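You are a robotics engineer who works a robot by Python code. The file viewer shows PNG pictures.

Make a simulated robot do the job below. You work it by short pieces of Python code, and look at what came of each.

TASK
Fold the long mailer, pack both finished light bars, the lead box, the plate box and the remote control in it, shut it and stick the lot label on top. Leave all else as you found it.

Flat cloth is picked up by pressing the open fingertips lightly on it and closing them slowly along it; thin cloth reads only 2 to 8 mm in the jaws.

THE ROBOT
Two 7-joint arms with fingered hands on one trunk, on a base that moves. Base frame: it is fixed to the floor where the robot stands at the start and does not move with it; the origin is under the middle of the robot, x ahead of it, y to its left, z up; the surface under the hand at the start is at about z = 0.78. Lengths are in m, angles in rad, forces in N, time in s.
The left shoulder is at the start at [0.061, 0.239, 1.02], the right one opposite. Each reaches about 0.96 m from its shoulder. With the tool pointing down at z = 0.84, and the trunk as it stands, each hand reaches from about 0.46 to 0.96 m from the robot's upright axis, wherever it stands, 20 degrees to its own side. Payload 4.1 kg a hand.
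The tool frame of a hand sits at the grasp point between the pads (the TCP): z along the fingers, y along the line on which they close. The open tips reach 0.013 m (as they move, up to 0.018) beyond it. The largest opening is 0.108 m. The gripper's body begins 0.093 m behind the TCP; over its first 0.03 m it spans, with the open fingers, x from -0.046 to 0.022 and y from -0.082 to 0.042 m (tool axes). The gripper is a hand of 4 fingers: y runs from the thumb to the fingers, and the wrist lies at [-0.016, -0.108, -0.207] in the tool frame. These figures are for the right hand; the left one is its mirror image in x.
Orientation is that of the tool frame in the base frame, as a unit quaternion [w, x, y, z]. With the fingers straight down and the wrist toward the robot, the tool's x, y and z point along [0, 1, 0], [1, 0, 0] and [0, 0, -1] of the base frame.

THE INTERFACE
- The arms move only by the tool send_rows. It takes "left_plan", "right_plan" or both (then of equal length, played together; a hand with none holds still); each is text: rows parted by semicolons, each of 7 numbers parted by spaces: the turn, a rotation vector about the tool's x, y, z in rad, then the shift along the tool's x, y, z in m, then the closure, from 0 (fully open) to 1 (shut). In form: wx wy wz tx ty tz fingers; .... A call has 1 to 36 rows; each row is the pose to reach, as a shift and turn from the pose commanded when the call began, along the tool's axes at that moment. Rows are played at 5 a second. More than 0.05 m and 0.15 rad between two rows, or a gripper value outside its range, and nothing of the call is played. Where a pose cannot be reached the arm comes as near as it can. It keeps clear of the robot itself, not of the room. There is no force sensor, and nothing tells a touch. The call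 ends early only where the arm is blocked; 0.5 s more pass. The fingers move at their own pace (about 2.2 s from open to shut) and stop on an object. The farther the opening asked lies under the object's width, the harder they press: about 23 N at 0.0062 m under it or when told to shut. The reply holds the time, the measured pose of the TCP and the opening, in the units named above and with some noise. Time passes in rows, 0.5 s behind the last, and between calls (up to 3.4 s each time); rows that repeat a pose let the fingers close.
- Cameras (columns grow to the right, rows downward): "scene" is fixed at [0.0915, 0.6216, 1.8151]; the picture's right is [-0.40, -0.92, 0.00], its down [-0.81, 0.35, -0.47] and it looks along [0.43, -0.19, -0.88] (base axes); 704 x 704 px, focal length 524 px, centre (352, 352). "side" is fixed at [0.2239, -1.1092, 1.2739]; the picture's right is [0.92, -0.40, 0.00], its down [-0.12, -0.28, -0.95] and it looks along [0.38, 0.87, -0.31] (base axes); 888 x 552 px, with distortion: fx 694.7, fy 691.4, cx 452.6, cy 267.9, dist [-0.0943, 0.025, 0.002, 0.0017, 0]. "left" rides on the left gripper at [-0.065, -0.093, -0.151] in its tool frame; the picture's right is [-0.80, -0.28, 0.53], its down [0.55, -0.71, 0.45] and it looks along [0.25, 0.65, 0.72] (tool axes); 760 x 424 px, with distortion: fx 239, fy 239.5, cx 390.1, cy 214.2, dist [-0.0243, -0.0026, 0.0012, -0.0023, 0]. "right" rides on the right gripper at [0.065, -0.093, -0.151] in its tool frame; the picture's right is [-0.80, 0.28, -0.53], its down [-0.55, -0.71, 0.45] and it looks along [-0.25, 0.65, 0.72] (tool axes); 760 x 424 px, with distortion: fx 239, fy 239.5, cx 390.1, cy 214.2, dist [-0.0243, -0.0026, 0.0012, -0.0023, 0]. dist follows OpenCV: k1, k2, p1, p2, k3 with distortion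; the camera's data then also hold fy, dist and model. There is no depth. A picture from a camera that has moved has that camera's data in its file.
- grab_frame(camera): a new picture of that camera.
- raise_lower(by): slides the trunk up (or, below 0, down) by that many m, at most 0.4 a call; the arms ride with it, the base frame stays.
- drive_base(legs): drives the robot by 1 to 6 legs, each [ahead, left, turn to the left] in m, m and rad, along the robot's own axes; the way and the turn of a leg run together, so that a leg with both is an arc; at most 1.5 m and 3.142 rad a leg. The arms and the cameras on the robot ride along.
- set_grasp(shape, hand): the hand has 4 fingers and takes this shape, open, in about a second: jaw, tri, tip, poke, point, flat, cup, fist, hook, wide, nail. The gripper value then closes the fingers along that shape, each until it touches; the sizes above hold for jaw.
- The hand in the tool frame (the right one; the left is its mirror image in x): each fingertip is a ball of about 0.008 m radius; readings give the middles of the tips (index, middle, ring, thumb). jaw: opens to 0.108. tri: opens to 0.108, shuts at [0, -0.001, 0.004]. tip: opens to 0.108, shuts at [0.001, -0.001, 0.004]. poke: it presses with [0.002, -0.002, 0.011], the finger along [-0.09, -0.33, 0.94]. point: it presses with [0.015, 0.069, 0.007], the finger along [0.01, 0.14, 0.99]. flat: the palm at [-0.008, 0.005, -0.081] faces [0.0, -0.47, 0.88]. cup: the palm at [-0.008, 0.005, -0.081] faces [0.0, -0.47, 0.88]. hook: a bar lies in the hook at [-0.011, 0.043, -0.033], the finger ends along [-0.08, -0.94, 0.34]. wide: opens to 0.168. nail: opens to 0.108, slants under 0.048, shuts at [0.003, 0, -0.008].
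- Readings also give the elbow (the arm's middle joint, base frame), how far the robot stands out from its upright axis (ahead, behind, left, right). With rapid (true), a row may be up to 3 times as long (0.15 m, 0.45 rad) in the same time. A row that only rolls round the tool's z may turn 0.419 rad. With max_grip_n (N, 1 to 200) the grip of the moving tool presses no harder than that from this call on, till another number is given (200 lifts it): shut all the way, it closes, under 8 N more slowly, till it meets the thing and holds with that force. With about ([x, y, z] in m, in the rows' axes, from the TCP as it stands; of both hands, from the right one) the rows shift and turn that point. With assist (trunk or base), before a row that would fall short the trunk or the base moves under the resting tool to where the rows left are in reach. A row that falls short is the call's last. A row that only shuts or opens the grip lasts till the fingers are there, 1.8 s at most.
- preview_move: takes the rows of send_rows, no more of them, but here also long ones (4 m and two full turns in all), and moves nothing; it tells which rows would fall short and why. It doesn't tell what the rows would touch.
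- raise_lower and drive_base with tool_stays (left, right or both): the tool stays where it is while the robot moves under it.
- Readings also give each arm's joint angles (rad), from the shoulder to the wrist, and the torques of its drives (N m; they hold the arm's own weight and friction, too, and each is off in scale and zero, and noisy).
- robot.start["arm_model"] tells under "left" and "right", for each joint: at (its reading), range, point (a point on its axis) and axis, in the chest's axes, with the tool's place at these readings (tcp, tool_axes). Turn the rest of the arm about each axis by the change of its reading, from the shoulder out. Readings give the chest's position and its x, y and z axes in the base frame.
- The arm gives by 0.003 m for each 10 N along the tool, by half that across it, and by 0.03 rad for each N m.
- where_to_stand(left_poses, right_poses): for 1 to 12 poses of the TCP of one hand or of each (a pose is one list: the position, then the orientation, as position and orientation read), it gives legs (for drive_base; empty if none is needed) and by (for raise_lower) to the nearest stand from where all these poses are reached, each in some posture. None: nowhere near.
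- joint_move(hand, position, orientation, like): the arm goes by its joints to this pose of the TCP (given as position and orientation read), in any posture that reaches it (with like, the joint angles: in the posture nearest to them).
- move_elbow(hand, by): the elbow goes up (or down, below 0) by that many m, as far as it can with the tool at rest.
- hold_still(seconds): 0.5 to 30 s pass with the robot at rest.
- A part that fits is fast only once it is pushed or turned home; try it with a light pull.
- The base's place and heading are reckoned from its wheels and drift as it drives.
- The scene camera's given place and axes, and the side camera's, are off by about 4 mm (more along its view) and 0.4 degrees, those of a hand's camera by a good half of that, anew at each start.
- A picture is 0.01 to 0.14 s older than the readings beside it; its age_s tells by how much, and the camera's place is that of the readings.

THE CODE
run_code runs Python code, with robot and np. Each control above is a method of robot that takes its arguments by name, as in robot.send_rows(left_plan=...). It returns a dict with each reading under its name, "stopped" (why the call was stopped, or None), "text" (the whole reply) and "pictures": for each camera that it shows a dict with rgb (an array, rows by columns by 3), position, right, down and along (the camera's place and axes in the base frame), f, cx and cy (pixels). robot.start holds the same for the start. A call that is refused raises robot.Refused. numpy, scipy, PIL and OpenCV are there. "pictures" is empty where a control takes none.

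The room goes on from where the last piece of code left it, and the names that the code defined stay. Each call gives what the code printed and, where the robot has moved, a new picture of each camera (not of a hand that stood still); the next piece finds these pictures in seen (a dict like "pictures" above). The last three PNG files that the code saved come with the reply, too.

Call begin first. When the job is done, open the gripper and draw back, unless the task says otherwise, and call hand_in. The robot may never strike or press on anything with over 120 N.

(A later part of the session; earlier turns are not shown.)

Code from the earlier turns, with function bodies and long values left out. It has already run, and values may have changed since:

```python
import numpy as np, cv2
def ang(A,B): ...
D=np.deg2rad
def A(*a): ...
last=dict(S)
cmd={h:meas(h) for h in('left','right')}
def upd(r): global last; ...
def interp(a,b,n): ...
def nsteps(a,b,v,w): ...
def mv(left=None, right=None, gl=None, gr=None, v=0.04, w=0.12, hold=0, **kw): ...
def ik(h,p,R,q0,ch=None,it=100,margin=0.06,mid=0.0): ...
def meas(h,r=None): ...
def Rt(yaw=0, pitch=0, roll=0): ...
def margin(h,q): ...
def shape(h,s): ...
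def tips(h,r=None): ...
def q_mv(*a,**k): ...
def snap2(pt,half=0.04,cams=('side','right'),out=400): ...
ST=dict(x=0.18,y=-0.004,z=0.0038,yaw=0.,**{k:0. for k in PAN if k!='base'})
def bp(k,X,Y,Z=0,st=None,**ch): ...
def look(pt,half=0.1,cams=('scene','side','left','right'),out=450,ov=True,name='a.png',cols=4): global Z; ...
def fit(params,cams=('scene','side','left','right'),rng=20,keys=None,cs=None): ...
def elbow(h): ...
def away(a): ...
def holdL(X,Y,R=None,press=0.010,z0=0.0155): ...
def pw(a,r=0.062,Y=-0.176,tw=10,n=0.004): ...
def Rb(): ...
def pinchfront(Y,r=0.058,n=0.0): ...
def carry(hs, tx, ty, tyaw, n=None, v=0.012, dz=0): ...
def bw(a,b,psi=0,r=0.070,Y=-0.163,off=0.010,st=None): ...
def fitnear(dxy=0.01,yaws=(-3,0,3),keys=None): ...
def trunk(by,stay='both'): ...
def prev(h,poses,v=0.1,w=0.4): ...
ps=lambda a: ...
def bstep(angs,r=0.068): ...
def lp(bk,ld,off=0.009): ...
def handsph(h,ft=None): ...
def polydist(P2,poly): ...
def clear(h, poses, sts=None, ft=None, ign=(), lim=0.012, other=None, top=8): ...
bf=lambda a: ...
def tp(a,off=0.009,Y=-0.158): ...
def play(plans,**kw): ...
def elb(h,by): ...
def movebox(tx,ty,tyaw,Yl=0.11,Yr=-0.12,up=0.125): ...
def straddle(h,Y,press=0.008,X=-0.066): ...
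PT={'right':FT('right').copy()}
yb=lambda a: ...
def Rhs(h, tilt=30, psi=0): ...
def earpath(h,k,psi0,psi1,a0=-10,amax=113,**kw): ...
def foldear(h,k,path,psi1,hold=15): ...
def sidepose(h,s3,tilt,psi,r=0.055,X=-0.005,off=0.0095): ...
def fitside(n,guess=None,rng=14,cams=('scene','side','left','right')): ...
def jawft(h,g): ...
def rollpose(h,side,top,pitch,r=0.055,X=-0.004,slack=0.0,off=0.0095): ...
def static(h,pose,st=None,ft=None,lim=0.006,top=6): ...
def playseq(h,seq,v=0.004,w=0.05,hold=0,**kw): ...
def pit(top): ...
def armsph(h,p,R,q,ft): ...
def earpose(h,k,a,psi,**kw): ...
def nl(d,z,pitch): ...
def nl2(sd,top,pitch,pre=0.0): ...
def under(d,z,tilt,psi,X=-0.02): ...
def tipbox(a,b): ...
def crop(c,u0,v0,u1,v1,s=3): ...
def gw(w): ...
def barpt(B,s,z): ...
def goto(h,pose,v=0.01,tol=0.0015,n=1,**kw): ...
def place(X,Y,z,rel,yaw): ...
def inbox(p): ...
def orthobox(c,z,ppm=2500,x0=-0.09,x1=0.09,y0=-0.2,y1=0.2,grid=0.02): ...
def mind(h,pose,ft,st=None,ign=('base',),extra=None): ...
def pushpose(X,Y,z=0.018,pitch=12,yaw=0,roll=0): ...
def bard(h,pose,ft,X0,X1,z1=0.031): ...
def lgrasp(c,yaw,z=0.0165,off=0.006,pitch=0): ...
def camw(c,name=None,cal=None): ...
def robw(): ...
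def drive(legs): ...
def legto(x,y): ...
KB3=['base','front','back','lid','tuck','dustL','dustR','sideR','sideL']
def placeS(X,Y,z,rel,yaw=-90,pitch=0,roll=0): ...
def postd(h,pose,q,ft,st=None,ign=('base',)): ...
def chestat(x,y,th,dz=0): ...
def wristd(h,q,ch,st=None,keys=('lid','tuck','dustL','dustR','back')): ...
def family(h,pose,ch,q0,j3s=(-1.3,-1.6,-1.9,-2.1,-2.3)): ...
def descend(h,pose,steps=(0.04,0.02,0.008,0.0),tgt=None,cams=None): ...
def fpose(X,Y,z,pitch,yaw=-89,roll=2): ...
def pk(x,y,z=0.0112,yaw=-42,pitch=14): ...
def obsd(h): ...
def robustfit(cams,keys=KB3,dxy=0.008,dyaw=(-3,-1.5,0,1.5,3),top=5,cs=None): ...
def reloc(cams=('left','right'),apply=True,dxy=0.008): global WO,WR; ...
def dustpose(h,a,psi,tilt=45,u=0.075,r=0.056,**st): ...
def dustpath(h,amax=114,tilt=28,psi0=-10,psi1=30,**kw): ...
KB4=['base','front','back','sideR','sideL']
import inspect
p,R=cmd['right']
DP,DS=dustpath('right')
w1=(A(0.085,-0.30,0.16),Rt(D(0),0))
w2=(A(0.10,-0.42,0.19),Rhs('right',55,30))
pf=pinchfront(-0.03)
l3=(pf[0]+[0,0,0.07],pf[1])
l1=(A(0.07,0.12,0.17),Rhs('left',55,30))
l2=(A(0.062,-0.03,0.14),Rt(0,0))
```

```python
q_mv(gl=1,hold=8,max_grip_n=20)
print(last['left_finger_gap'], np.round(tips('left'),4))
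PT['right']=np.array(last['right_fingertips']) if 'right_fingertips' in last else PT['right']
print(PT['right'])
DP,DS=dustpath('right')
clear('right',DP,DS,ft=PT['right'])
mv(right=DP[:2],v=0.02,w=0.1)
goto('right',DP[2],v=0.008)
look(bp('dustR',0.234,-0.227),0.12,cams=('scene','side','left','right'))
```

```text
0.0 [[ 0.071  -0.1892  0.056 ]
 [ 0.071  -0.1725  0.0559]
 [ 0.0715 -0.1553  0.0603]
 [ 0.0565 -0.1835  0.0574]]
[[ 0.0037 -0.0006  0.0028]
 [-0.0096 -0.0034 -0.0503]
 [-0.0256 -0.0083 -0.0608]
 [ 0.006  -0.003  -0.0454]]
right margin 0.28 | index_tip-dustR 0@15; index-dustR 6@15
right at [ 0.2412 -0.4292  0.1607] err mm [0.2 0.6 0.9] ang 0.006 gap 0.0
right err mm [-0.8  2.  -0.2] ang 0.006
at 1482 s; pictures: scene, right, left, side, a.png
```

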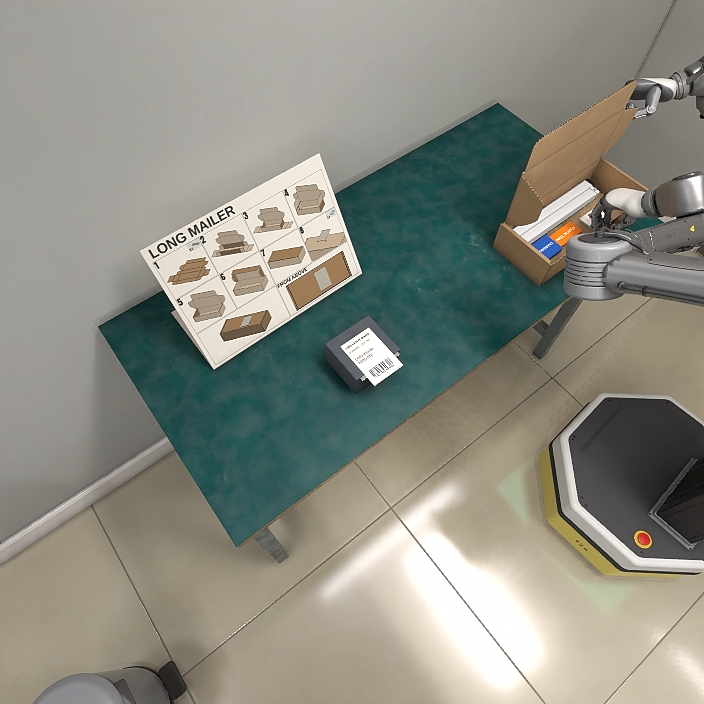

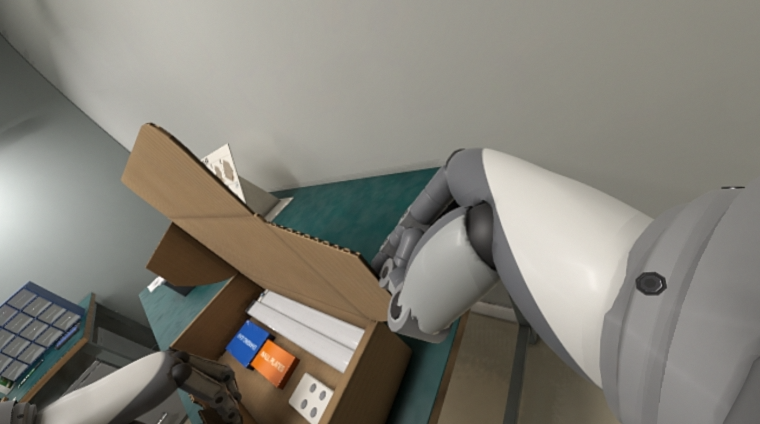

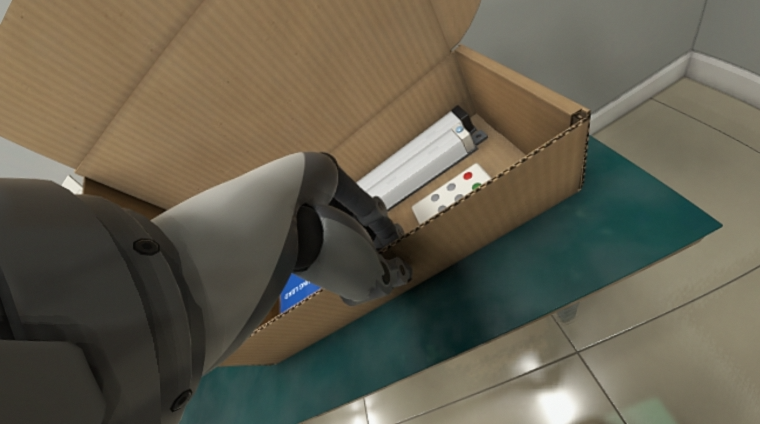

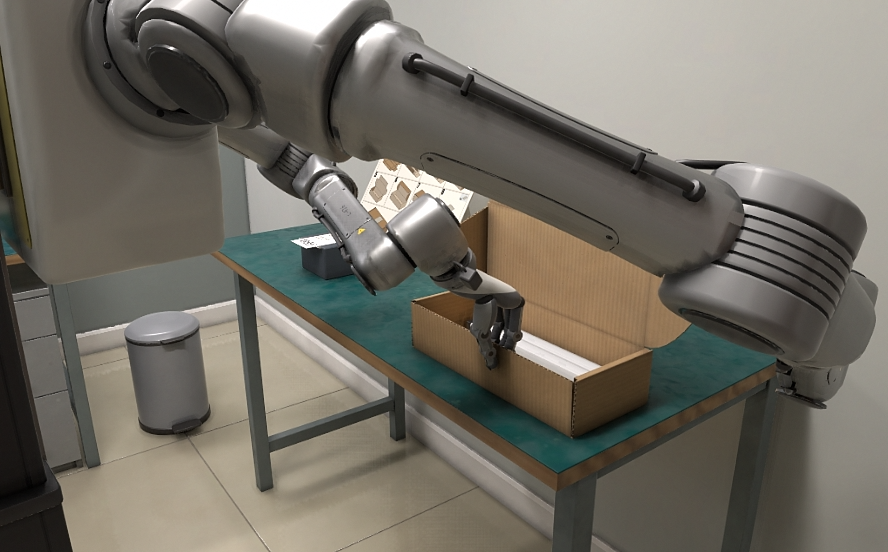

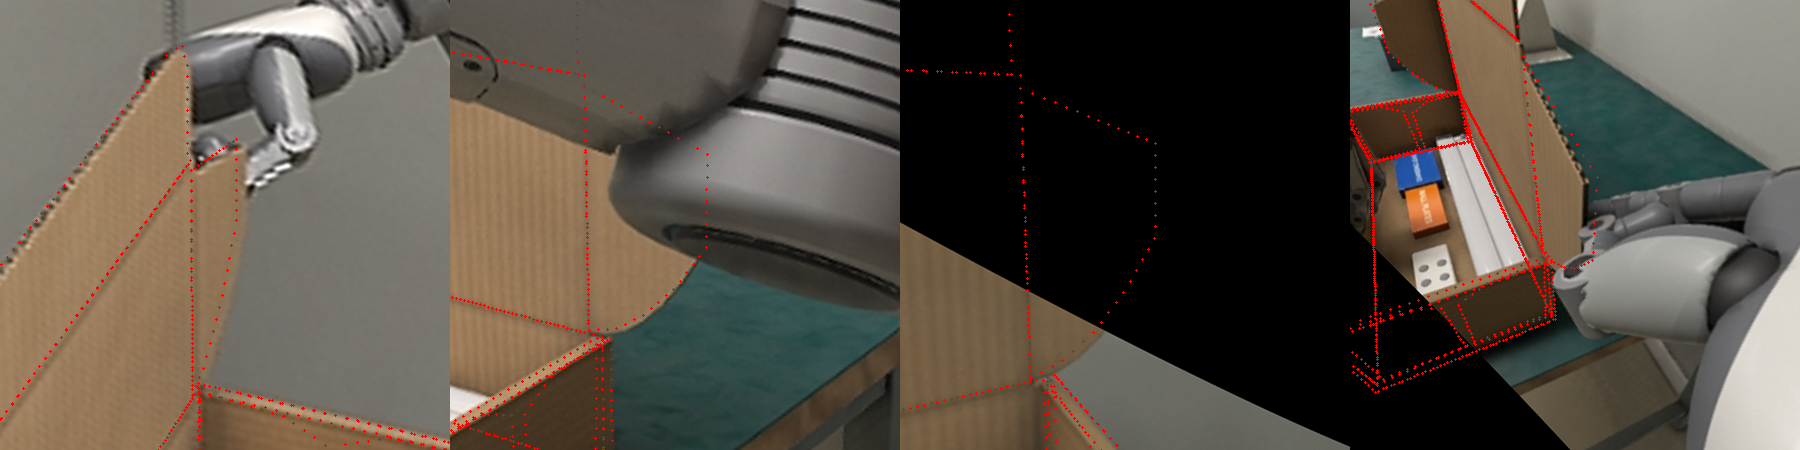

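```python
print(KB3,KB4)
q_mv(right=DP[3:9],v=0.008,w=0.08,hold=1)
s1=snap2(bp('lid',0.234,-0.171),0.12,('scene','right'),450)
q_mv(right=DP[9:13],v=0.008,w=0.08,hold=2)
ST['dustR']=85
print(DS[12], np.round((meas('right')[0]-cmd['right'][0])*1000,1))
look(bp('lid',0.234,-0.171),0.14,cams=('scene','side','left','right'))
```

```text
['base', 'front', 'back', 'lid', 'tuck', 'dustL', 'dustR', 'sideR', 'sideL'] ['base', 'front', 'back', 'sideR', 'sideL']
{'dustR': 90} [0.1 0.3 2.6]
at 1488 s; pictures: scene, right, side, a.png
```

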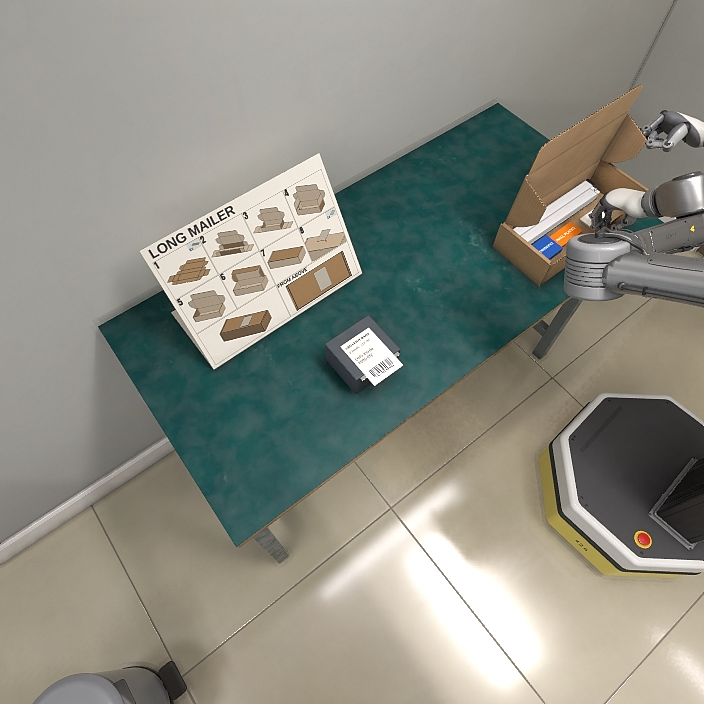

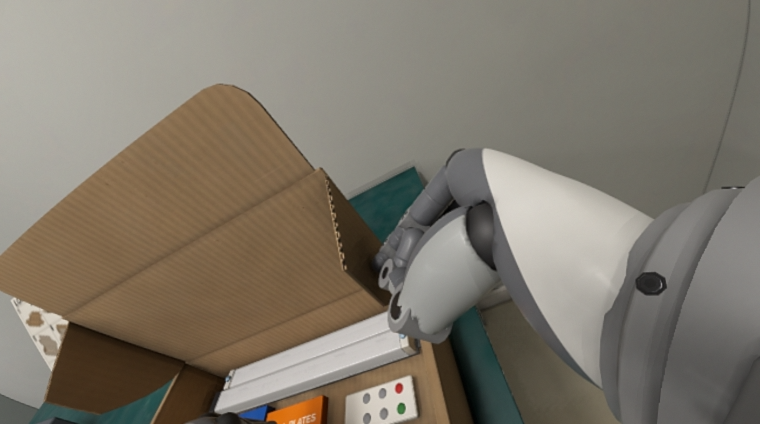

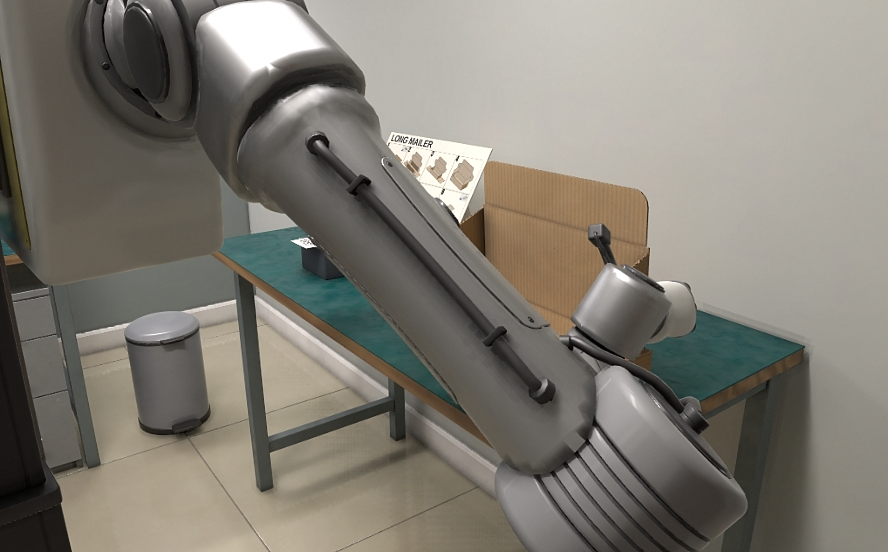

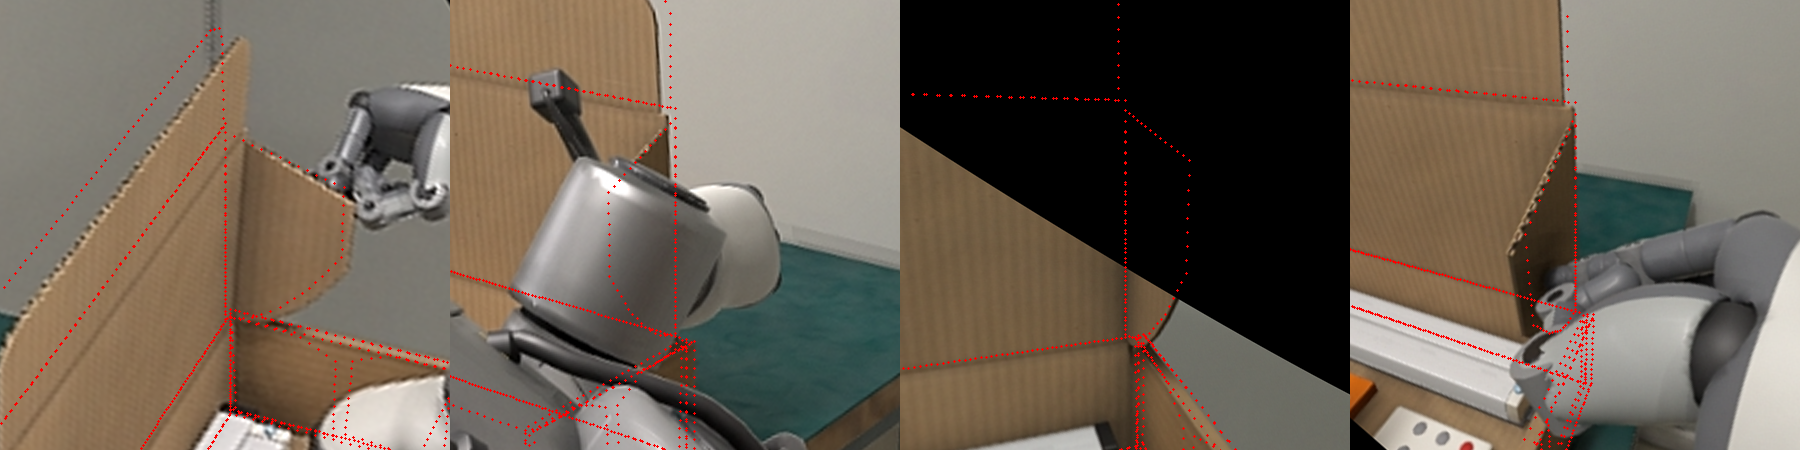

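```python
print(last['right_elbow'] if 'right_elbow' in last else [k for k in last.keys()])
fit(['lid','dustR'],rng=14,keys=['lid','tuck','dustR'])
l_=ST['lid']
q_mv(right=[dustpose('right',a,30,28,lid=l_)[0] for a in (100,108,113)],v=0.006,w=0.08,hold=2)
ST['dustR']=113
fit(['lid','dustR'],rng=12,keys=['lid','tuck','dustR'])
look(bp('lid',0.234,-0.171),0.14,cams=('scene','side','left','right'))
```

```text
[0.3951, -0.8782, 1.0478]
{'lid': 4.0, 'dustR': 88.0}
{'lid': 2.0, 'dustR': 114.0}
at 1490 s; pictures: scene, right, side, a.png
```

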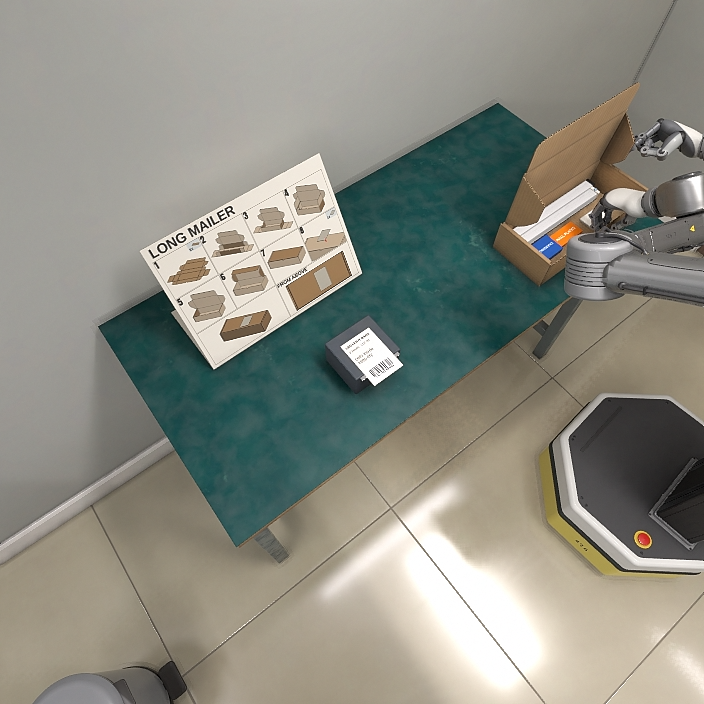

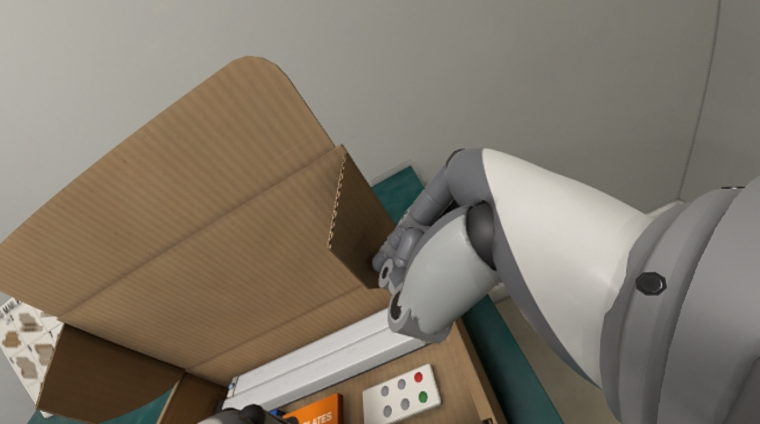

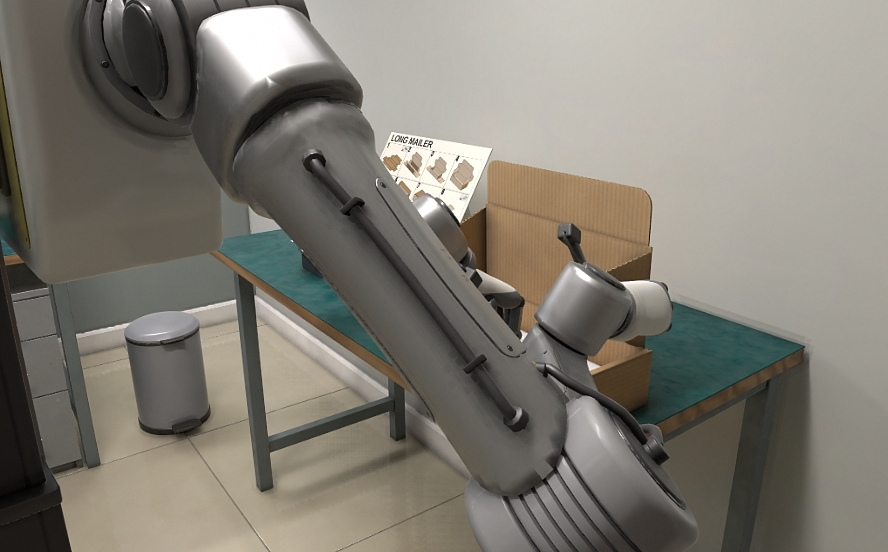

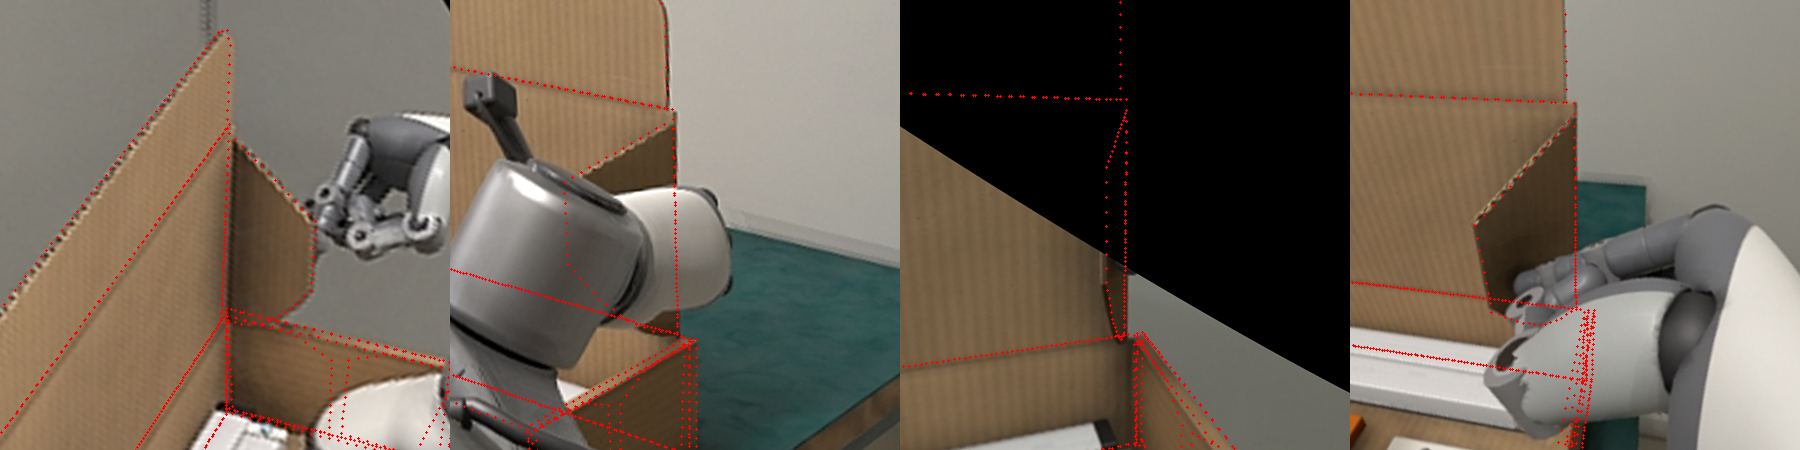

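```python
q_mv(right=dustpose('right',115,30,28,lid=3)[0],v=0.006,hold=1)
upd(robot.hold_still(seconds=18))
back=[dustpose('right',a,30,28,lid=1)[0] for a in (100,85,72)]
q_mv(right=back,v=0.008,hold=1)
p,R=cmd['right']
q_mv(right=(p+[-0.03,-0.05,0.03],R),v=0.012,hold=3)
ST['dustR']=90; ST['lid']=0
fit(['lid','dustR','dustL'],rng=12,keys=['lid','tuck','dustR','dustL'])
look(bp('lid',0.234,-0.171),0.14,cams=('scene','side','left','right'))
```

```text
{'lid': 1.0, 'dustR': 90.0, 'dustL': 95.0}
at 1513 s; pictures: scene, right, side, a.png
```

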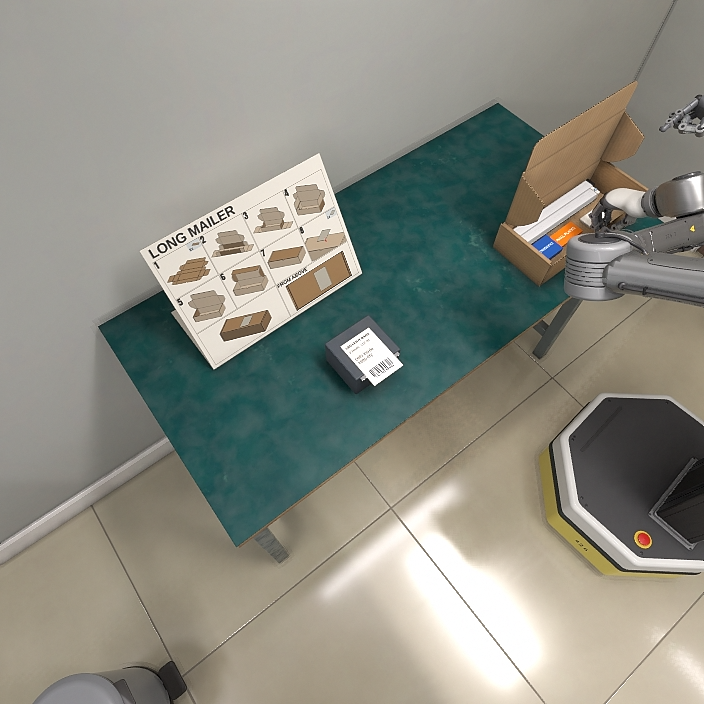

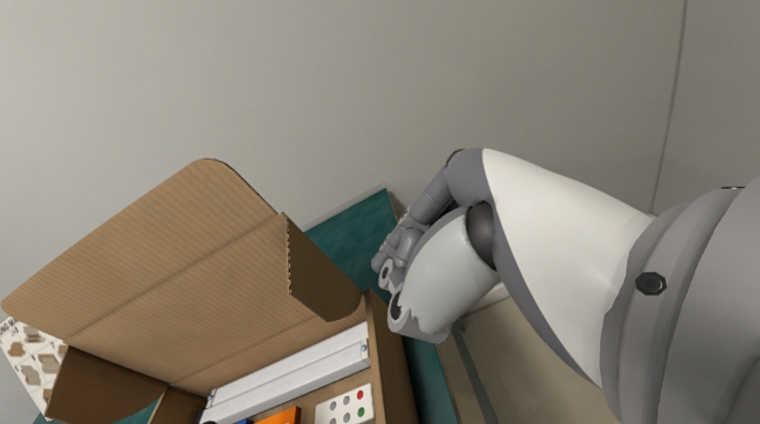

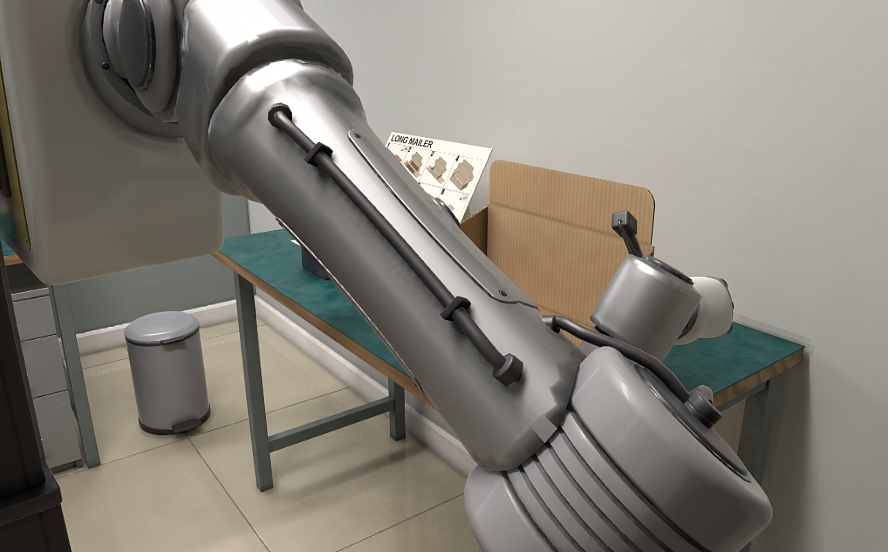

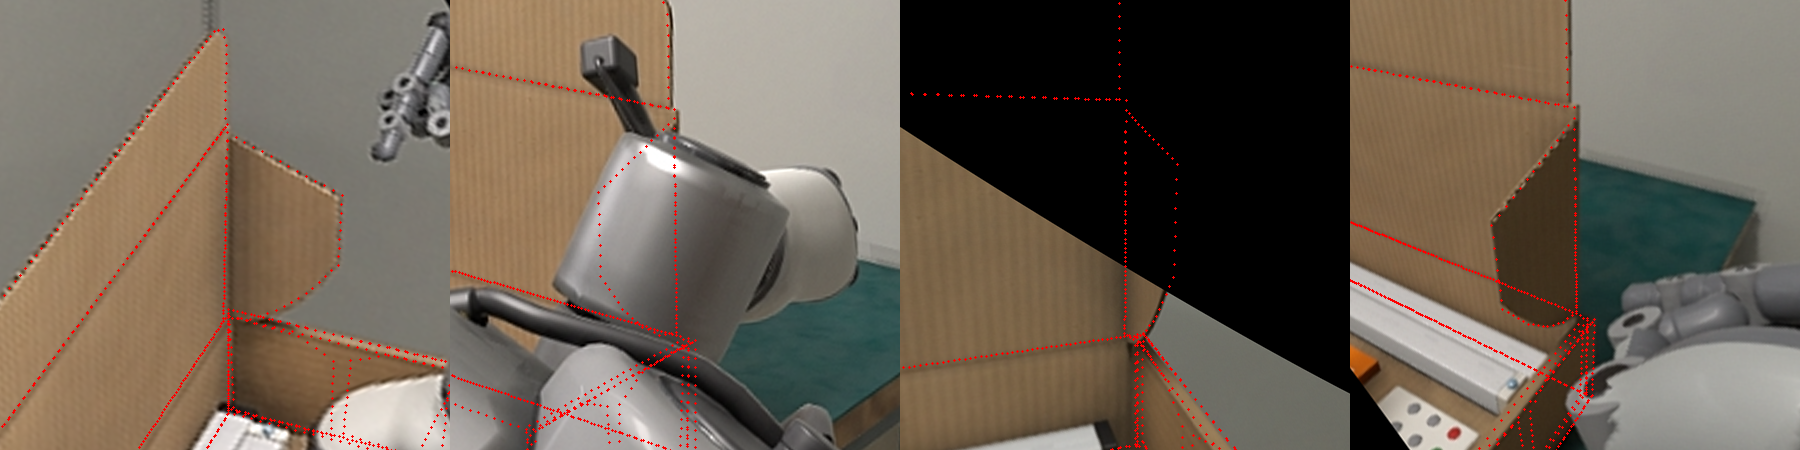

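```python
ST['dustL']=91; ST['lid']=0.5
def tuckpin(phi,th,pitch,Y=-0.03,r=0.060,yaw=0):
    st=dict(lid=phi,tuck=th)
    return (bp('tuck',0.309+r,Y,-0.001,**st),Rt(yaw,pitch)),st
TPATH=[(0,0,15),(6,10,32),(5,25,42),(2,45,55),(-3,70,65),(-8,90,72),(-10,100,75)]
TP=[tuckpin(*t) for t in TPATH]
for (p,R),s in TP: print(np.round(p,3),s)
print(last['right_joint angles'],last['left_joint angles'])
lw=(A(0.08,0.16,0.2),Rhs('left',55,30))
r1=(A(0.13,-0.42,0.30),Rhs('right',55,40))
r2=(A(0.16,-0.30,0.38),Rt(10,15))
r3=(TP[0][0][0]+[0,0,0.06],TP[0][0][1])
clear('right',[r1,r2,r3]+[p for p,_ in TP],[None]*3+[s for _,s in TP],ft=jawft('right',0.6),other=lw)
clear('right',[r1,r2,r3]+[p for p,_ in TP],[None]*3+[s for _,s in TP],ft=jawft('right',0.95),other=lw)
```

```text
[ 0.22  -0.181  0.297] {'lid': 0, 'tuck': 0}
[ 0.188 -0.182  0.294] {'lid': 6, 'tuck': 10}
[ 0.177 -0.182  0.289] {'lid': 5, 'tuck': 25}
[ 0.171 -0.182  0.278] {'lid': 2, 'tuck': 45}
[ 0.172 -0.182  0.261] {'lid': -3, 'tuck': 70}
[ 0.181 -0.182  0.245] {'lid': -8, 'tuck': 90}
[ 0.185 -0.182  0.236] {'lid': -10, 'tuck': 100}
[-0.038, 1.087, -0.531, 2.063, -0.234, -0.431, 2.473] [1.049, 0.342, -1.639, 1.874, 0.33, -1.51, 1.852]
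right margin 0.06 | clear
right margin 0.06 | thumb_tip-tuck 0@3; index_tip-tuck 0@9; middle_tip-tuck 1@9; ring_tip-tuck 2@4; middle-tuck 4@4; ring-tuck 5@4; index-tuck 5@4; thumb-tuck 9@9
at 1513 s; pictures: none, as the robot has not moved
```

```python
def trace(h,poses,q=None,cur=None,ch=None):
    q=np.array(last[h+'_joint angles']) if q is None else np.array(q); cur=cur or cmd[h]
    for tg in poses:
        for p,R in interp(cur,tg,nsteps(cur,tg,0.015,0.1)):
            q,e,a=ik(h,p,R,q,it=15,mid=0.02,margin=0.03) if ch is None else ik(h,p,R,q,ch,it=15,mid=0.02,margin=0.03)
        cur=tg; print(np.round(tg[0],3),np.round(q,2),round(e,4),round(a,3),round(margin(h,q),2))
    return q
print([j['range'] for j in robot.start['arm_model']['right']['joints']] if 'joints' in robot.start['arm_model']['right'] else robot.start['arm_model']['right'])
trace('right',[r1,r2,r3]+[p for p,_ in TP])
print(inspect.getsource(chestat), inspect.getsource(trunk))
```

```text
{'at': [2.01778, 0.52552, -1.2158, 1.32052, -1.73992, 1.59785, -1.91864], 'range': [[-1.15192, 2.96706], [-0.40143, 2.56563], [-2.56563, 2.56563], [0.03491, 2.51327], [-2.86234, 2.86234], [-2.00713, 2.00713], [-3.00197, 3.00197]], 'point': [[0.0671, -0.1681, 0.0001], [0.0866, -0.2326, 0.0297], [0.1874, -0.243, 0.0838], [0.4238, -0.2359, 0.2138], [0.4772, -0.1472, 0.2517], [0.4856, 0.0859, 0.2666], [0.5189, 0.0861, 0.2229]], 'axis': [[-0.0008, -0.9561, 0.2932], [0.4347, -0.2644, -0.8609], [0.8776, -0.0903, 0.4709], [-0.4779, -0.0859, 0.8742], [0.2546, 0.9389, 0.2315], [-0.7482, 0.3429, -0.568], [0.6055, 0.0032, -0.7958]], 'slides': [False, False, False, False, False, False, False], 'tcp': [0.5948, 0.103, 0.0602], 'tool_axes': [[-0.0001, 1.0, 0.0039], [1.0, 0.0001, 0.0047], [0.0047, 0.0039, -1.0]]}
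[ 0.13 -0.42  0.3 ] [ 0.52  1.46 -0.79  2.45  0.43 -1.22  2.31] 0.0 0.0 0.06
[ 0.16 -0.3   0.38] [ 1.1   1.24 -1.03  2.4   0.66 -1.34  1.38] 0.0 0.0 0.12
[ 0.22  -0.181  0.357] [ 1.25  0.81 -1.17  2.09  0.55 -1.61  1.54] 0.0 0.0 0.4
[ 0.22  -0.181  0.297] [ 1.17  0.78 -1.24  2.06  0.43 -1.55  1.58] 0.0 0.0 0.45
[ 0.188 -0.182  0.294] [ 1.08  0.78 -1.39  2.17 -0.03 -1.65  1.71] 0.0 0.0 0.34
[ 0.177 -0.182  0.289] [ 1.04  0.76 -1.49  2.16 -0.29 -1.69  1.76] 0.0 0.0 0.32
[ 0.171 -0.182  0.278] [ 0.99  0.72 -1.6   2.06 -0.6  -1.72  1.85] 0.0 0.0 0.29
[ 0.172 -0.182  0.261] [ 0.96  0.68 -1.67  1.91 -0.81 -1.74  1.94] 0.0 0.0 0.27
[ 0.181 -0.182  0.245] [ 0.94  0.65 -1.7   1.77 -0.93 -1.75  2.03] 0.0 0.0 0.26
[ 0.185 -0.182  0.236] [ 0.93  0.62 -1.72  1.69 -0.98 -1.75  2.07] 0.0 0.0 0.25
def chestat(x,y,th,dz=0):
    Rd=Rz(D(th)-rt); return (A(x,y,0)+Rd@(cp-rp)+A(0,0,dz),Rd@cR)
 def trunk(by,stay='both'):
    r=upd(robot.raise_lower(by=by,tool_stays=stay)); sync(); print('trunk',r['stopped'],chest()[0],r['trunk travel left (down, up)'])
at 1513 s; pictures: none, as the robot has not moved
```

```python
q_mv(gl=0.45,hold=5)
p,R=cmd['left']
la=(p+[0,0,0.075],R); lb=(A(0.06,-0.03,0.15),Rt(0,0)); lw=(A(0.08,0.16,0.2),Rt(-10,0,-15))
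clear('left',[la,lb,lw],ft=jawft('left',0.45)); trace('left',[la,lb,lw])
q_mv(left=la,v=0.015); mv(left=[lb,lw],v=0.025)
r1=(A(0.18,-0.45,0.30),Rhs('right',55,40))
trace('right',[r1,r2,r3])
mv(right=r1,v=0.02,w=0.1)
shape('right','jaw'); q_mv(gr=0.55,hold=5)
mv(right=[r2,r3],v=0.02,w=0.1)
look(bp('tuck',0.36,-0.03),0.14,cams=('scene','side','left','right'))
```

```text
left margin 0.20 | clear
[ 0.064 -0.182  0.135] [ 1.13  0.38 -1.54  2.01  0.45 -1.62  1.83] 0.0 0.0 0.39
[ 0.06 -0.03  0.15] [ 1.06  0.79 -1.53  2.27  0.39 -1.48  1.75] 0.0 0.0 0.25
[0.08 0.16 0.2 ] [ 1.    1.43 -1.46  2.22  0.7  -0.58  1.31] 0.0 0.0 0.29
left at [0.0789 0.1602 0.2006] err mm [-1.1  0.2  0.6] ang 0.003 gap 0.0581
[ 0.18 -0.45  0.3 ] [ 0.59  1.47 -0.83  2.28  0.51 -1.08  2.24] 0.0 0.0 0.23
[ 0.16 -0.3   0.38] [ 1.12  1.26 -1.06  2.4   0.66 -1.32  1.39] 0.0 0.0 0.12
[ 0.22  -0.181  0.357] [ 1.27  0.82 -1.19  2.1   0.56 -1.59  1.56] 0.0 0.0 0.41
right at [ 0.1795 -0.4486  0.3021] err mm [-0.5  1.4  2.1] ang 0.006 gap 0.0
right jaw None [[0.0073, 0.0579, 0.0055], [-0.0099, 0.0582, 0.005], [-0.0282, 0.0527, 0.002], [-0.006, -0.058, 0.0031]] 0.1048
right at [ 0.2198 -0.1793  0.3582] err mm [-0.5  2.2  1.4] ang 0.008 gap 0.0473
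at 1532 s; pictures: scene, right, left, side, a.png
```

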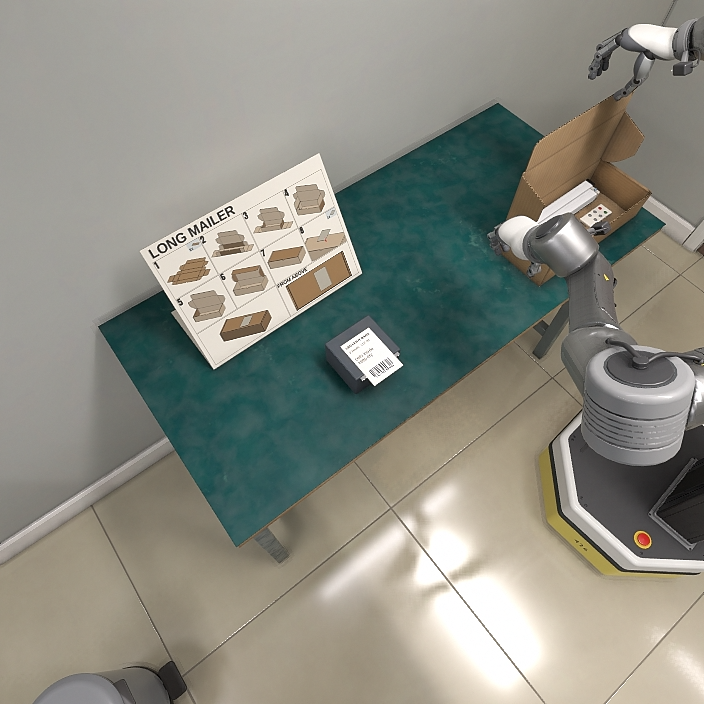

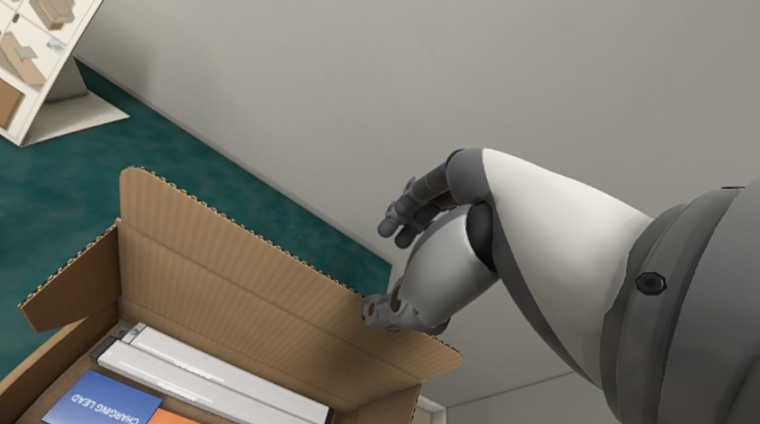

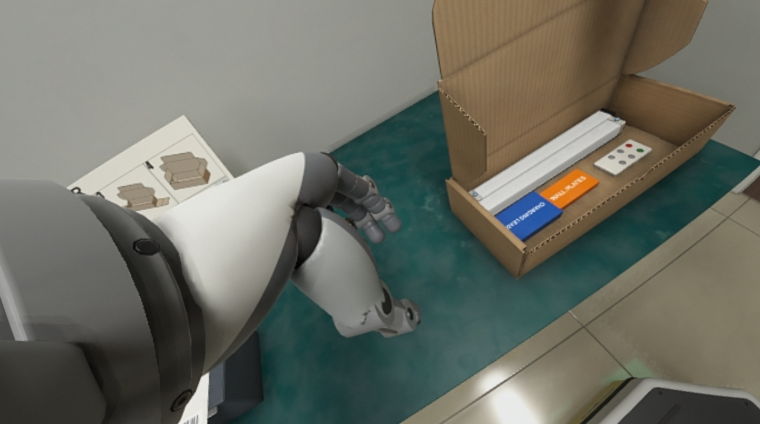

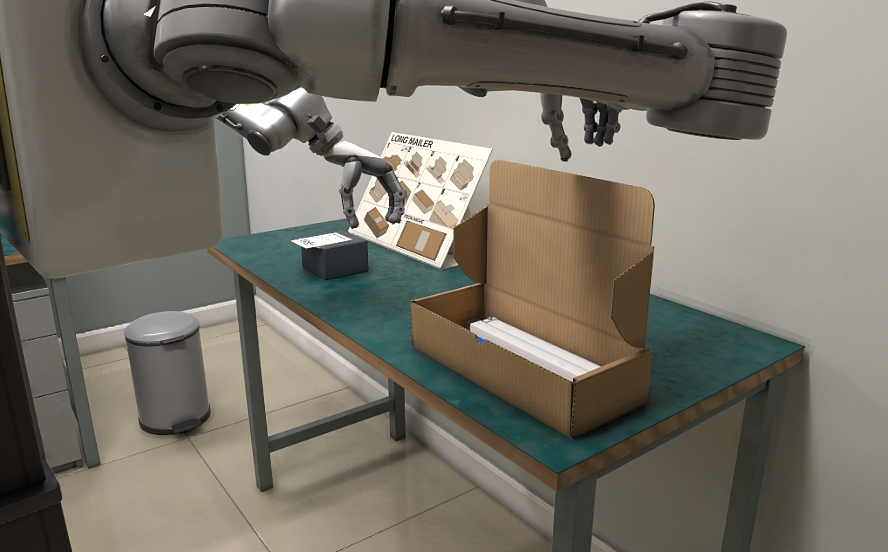

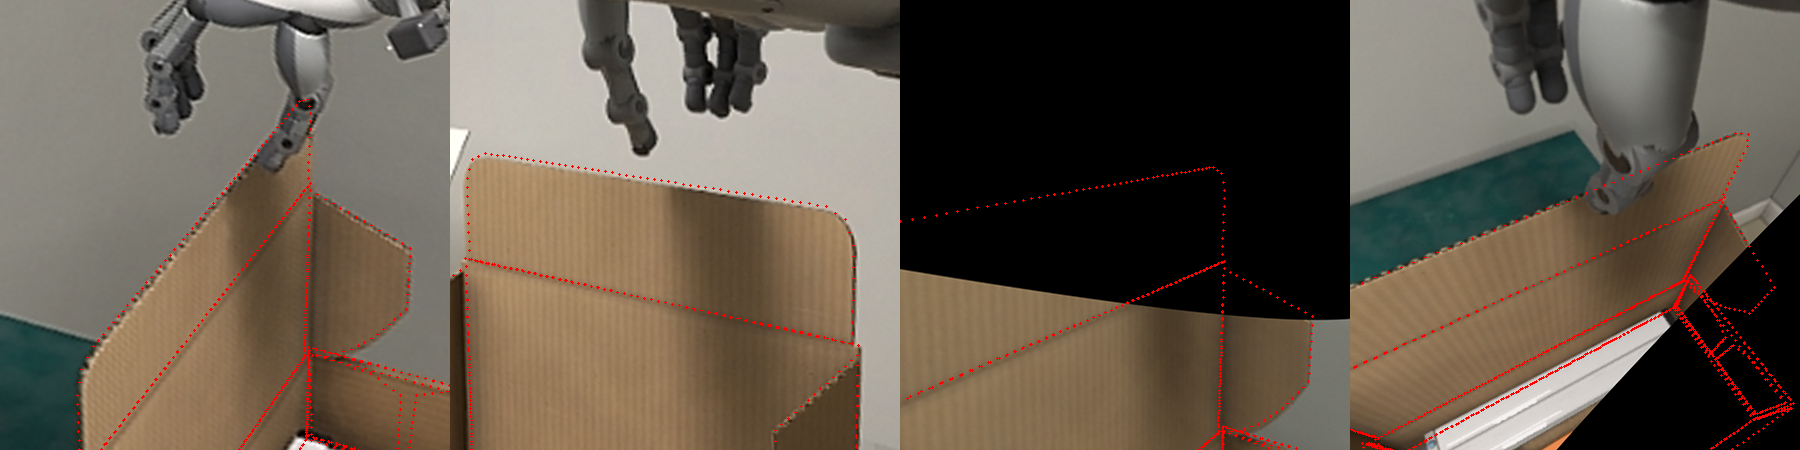

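```python
TP=[tuckpin(*t,Y=0.0) for t in TPATH]
q_mv(right=(TP[0][0][0]+[0,0,0.055],TP[0][0][1]),v=0.015)
goto('right',TP[0][0],v=0.008)
q_mv(gr=1,hold=8,max_grip_n=20)
print(last['right_finger_gap'],np.round(tips('right'),4))
fit(['lid','tuck'],rng=12,keys=['lid','tuck','dustR','dustL'])
S1=snap2(bp('lid',0.30,0),0.2,('side','left'),450)
q_mv(right=TP[1][0],v=0.005,w=0.05,hold=2)
ST.update(TP[1][1]); fit(['lid','tuck'],rng=15,keys=['lid','tuck','dustR','dustL'])
print(np.round((meas('right')[0]-cmd['right'][0])*1000,1))
look(bp('lid',0.30,0),0.22,cams=('scene','side','left','right'))
```

```text
right err mm [-0.7  0.8  0.2] ang 0.008
0.0 [[ 0.2265 -0.1428  0.2928]
 [ 0.2266 -0.1614  0.2925]
 [ 0.2281 -0.1794  0.2962]
 [ 0.2125 -0.1516  0.2898]]
{'lid': -0.5, 'tuck': 1.0}
{'lid': 7.0, 'tuck': 6.0}
[0.2 2.2 1.3]
at 1542 s; pictures: scene, right, side, a.png
```

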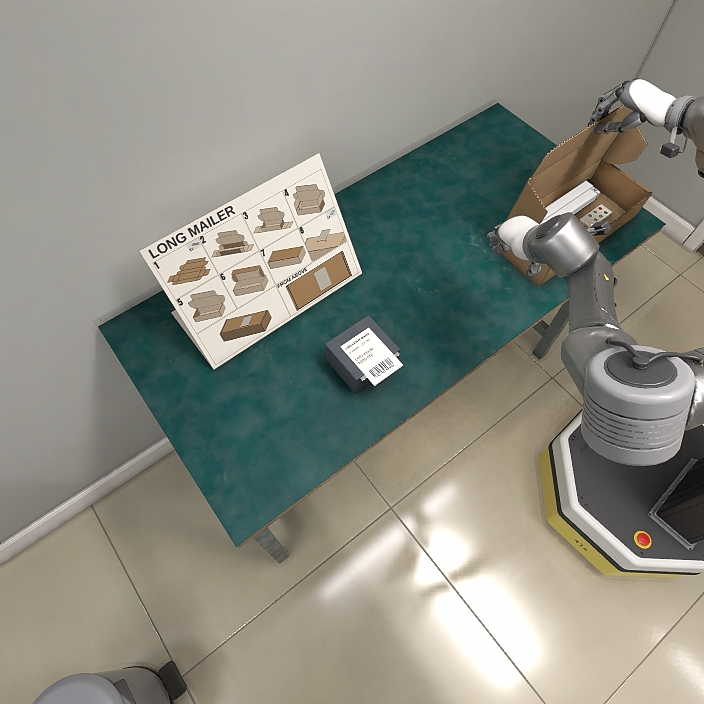

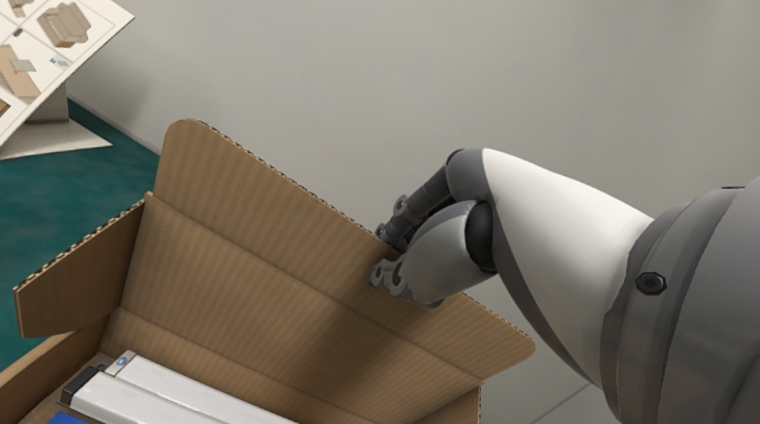

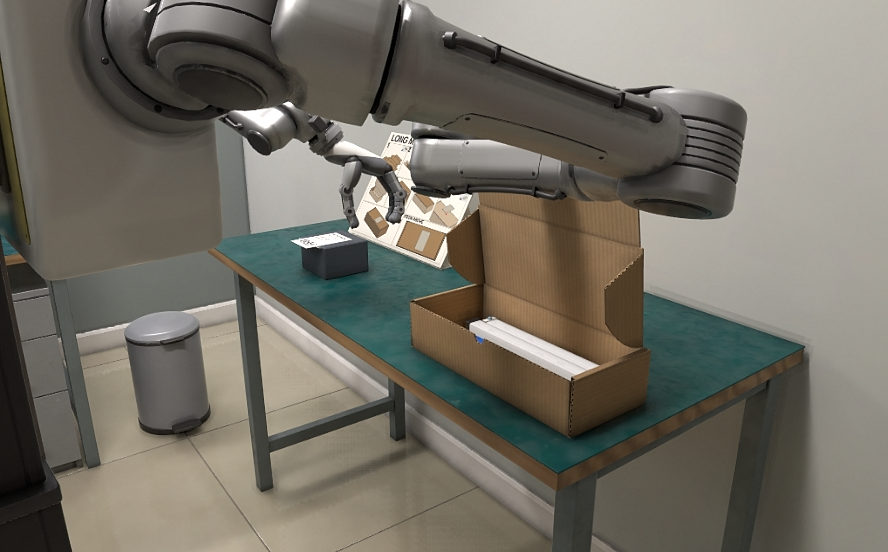

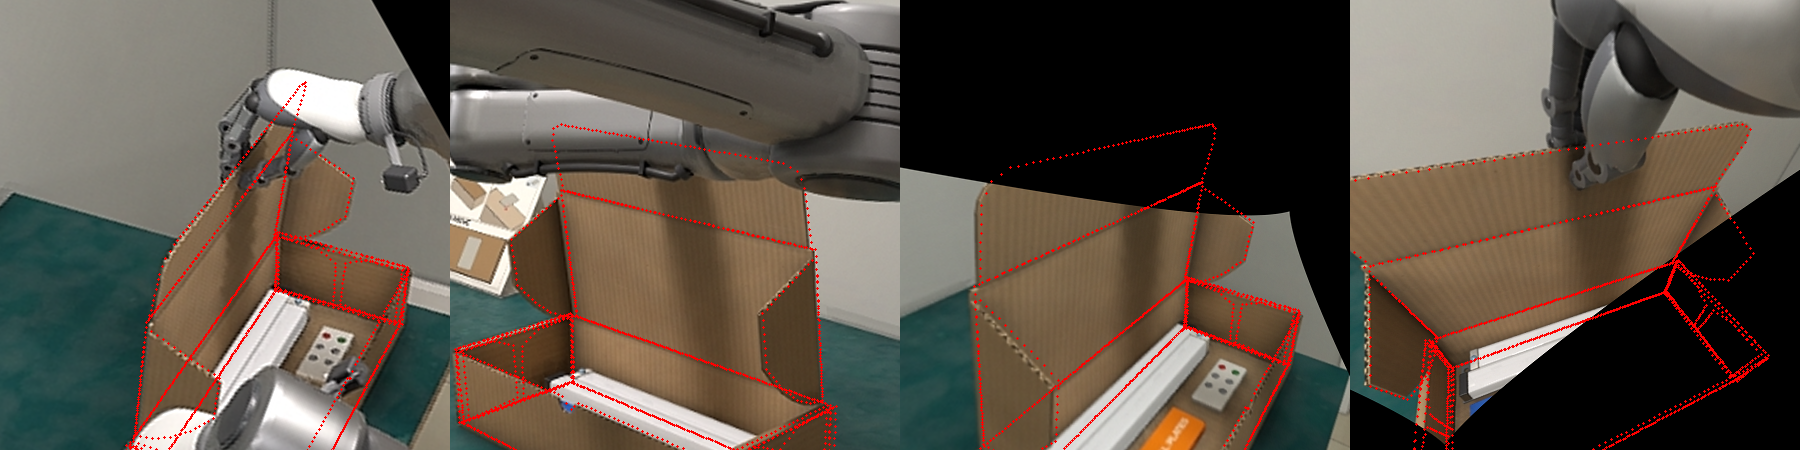

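```python
fit(['x','y','yaw'],keys=KB4)
print(ST['x'],ST['y'],ST['yaw'])
KL=['lid','tuck','dustR','dustL']
q_mv(right=TP[2][0],v=0.003,w=0.04,hold=2)
ST.update(TP[2][1]); fit(['lid','tuck'],rng=18,keys=KL)
print(np.round((meas('right')[0]-cmd['right'][0])*1000,1),ang(meas('right')[1],cmd['right'][1]))
look(bp('lid',0.30,0),0.22,cams=('scene','side','left','right'))
```

```text
{'x': 0.1401, 'y': -0.1496, 'yaw': -0.2}
0.14006458506358413 -0.1495557746056653 -0.1908430095460299
{'lid': 10.0, 'tuck': 7.0}
[-0.9  1.9  3.1] 0.011797032598365825
at 1543 s; pictures: scene, right, side, a.png
```

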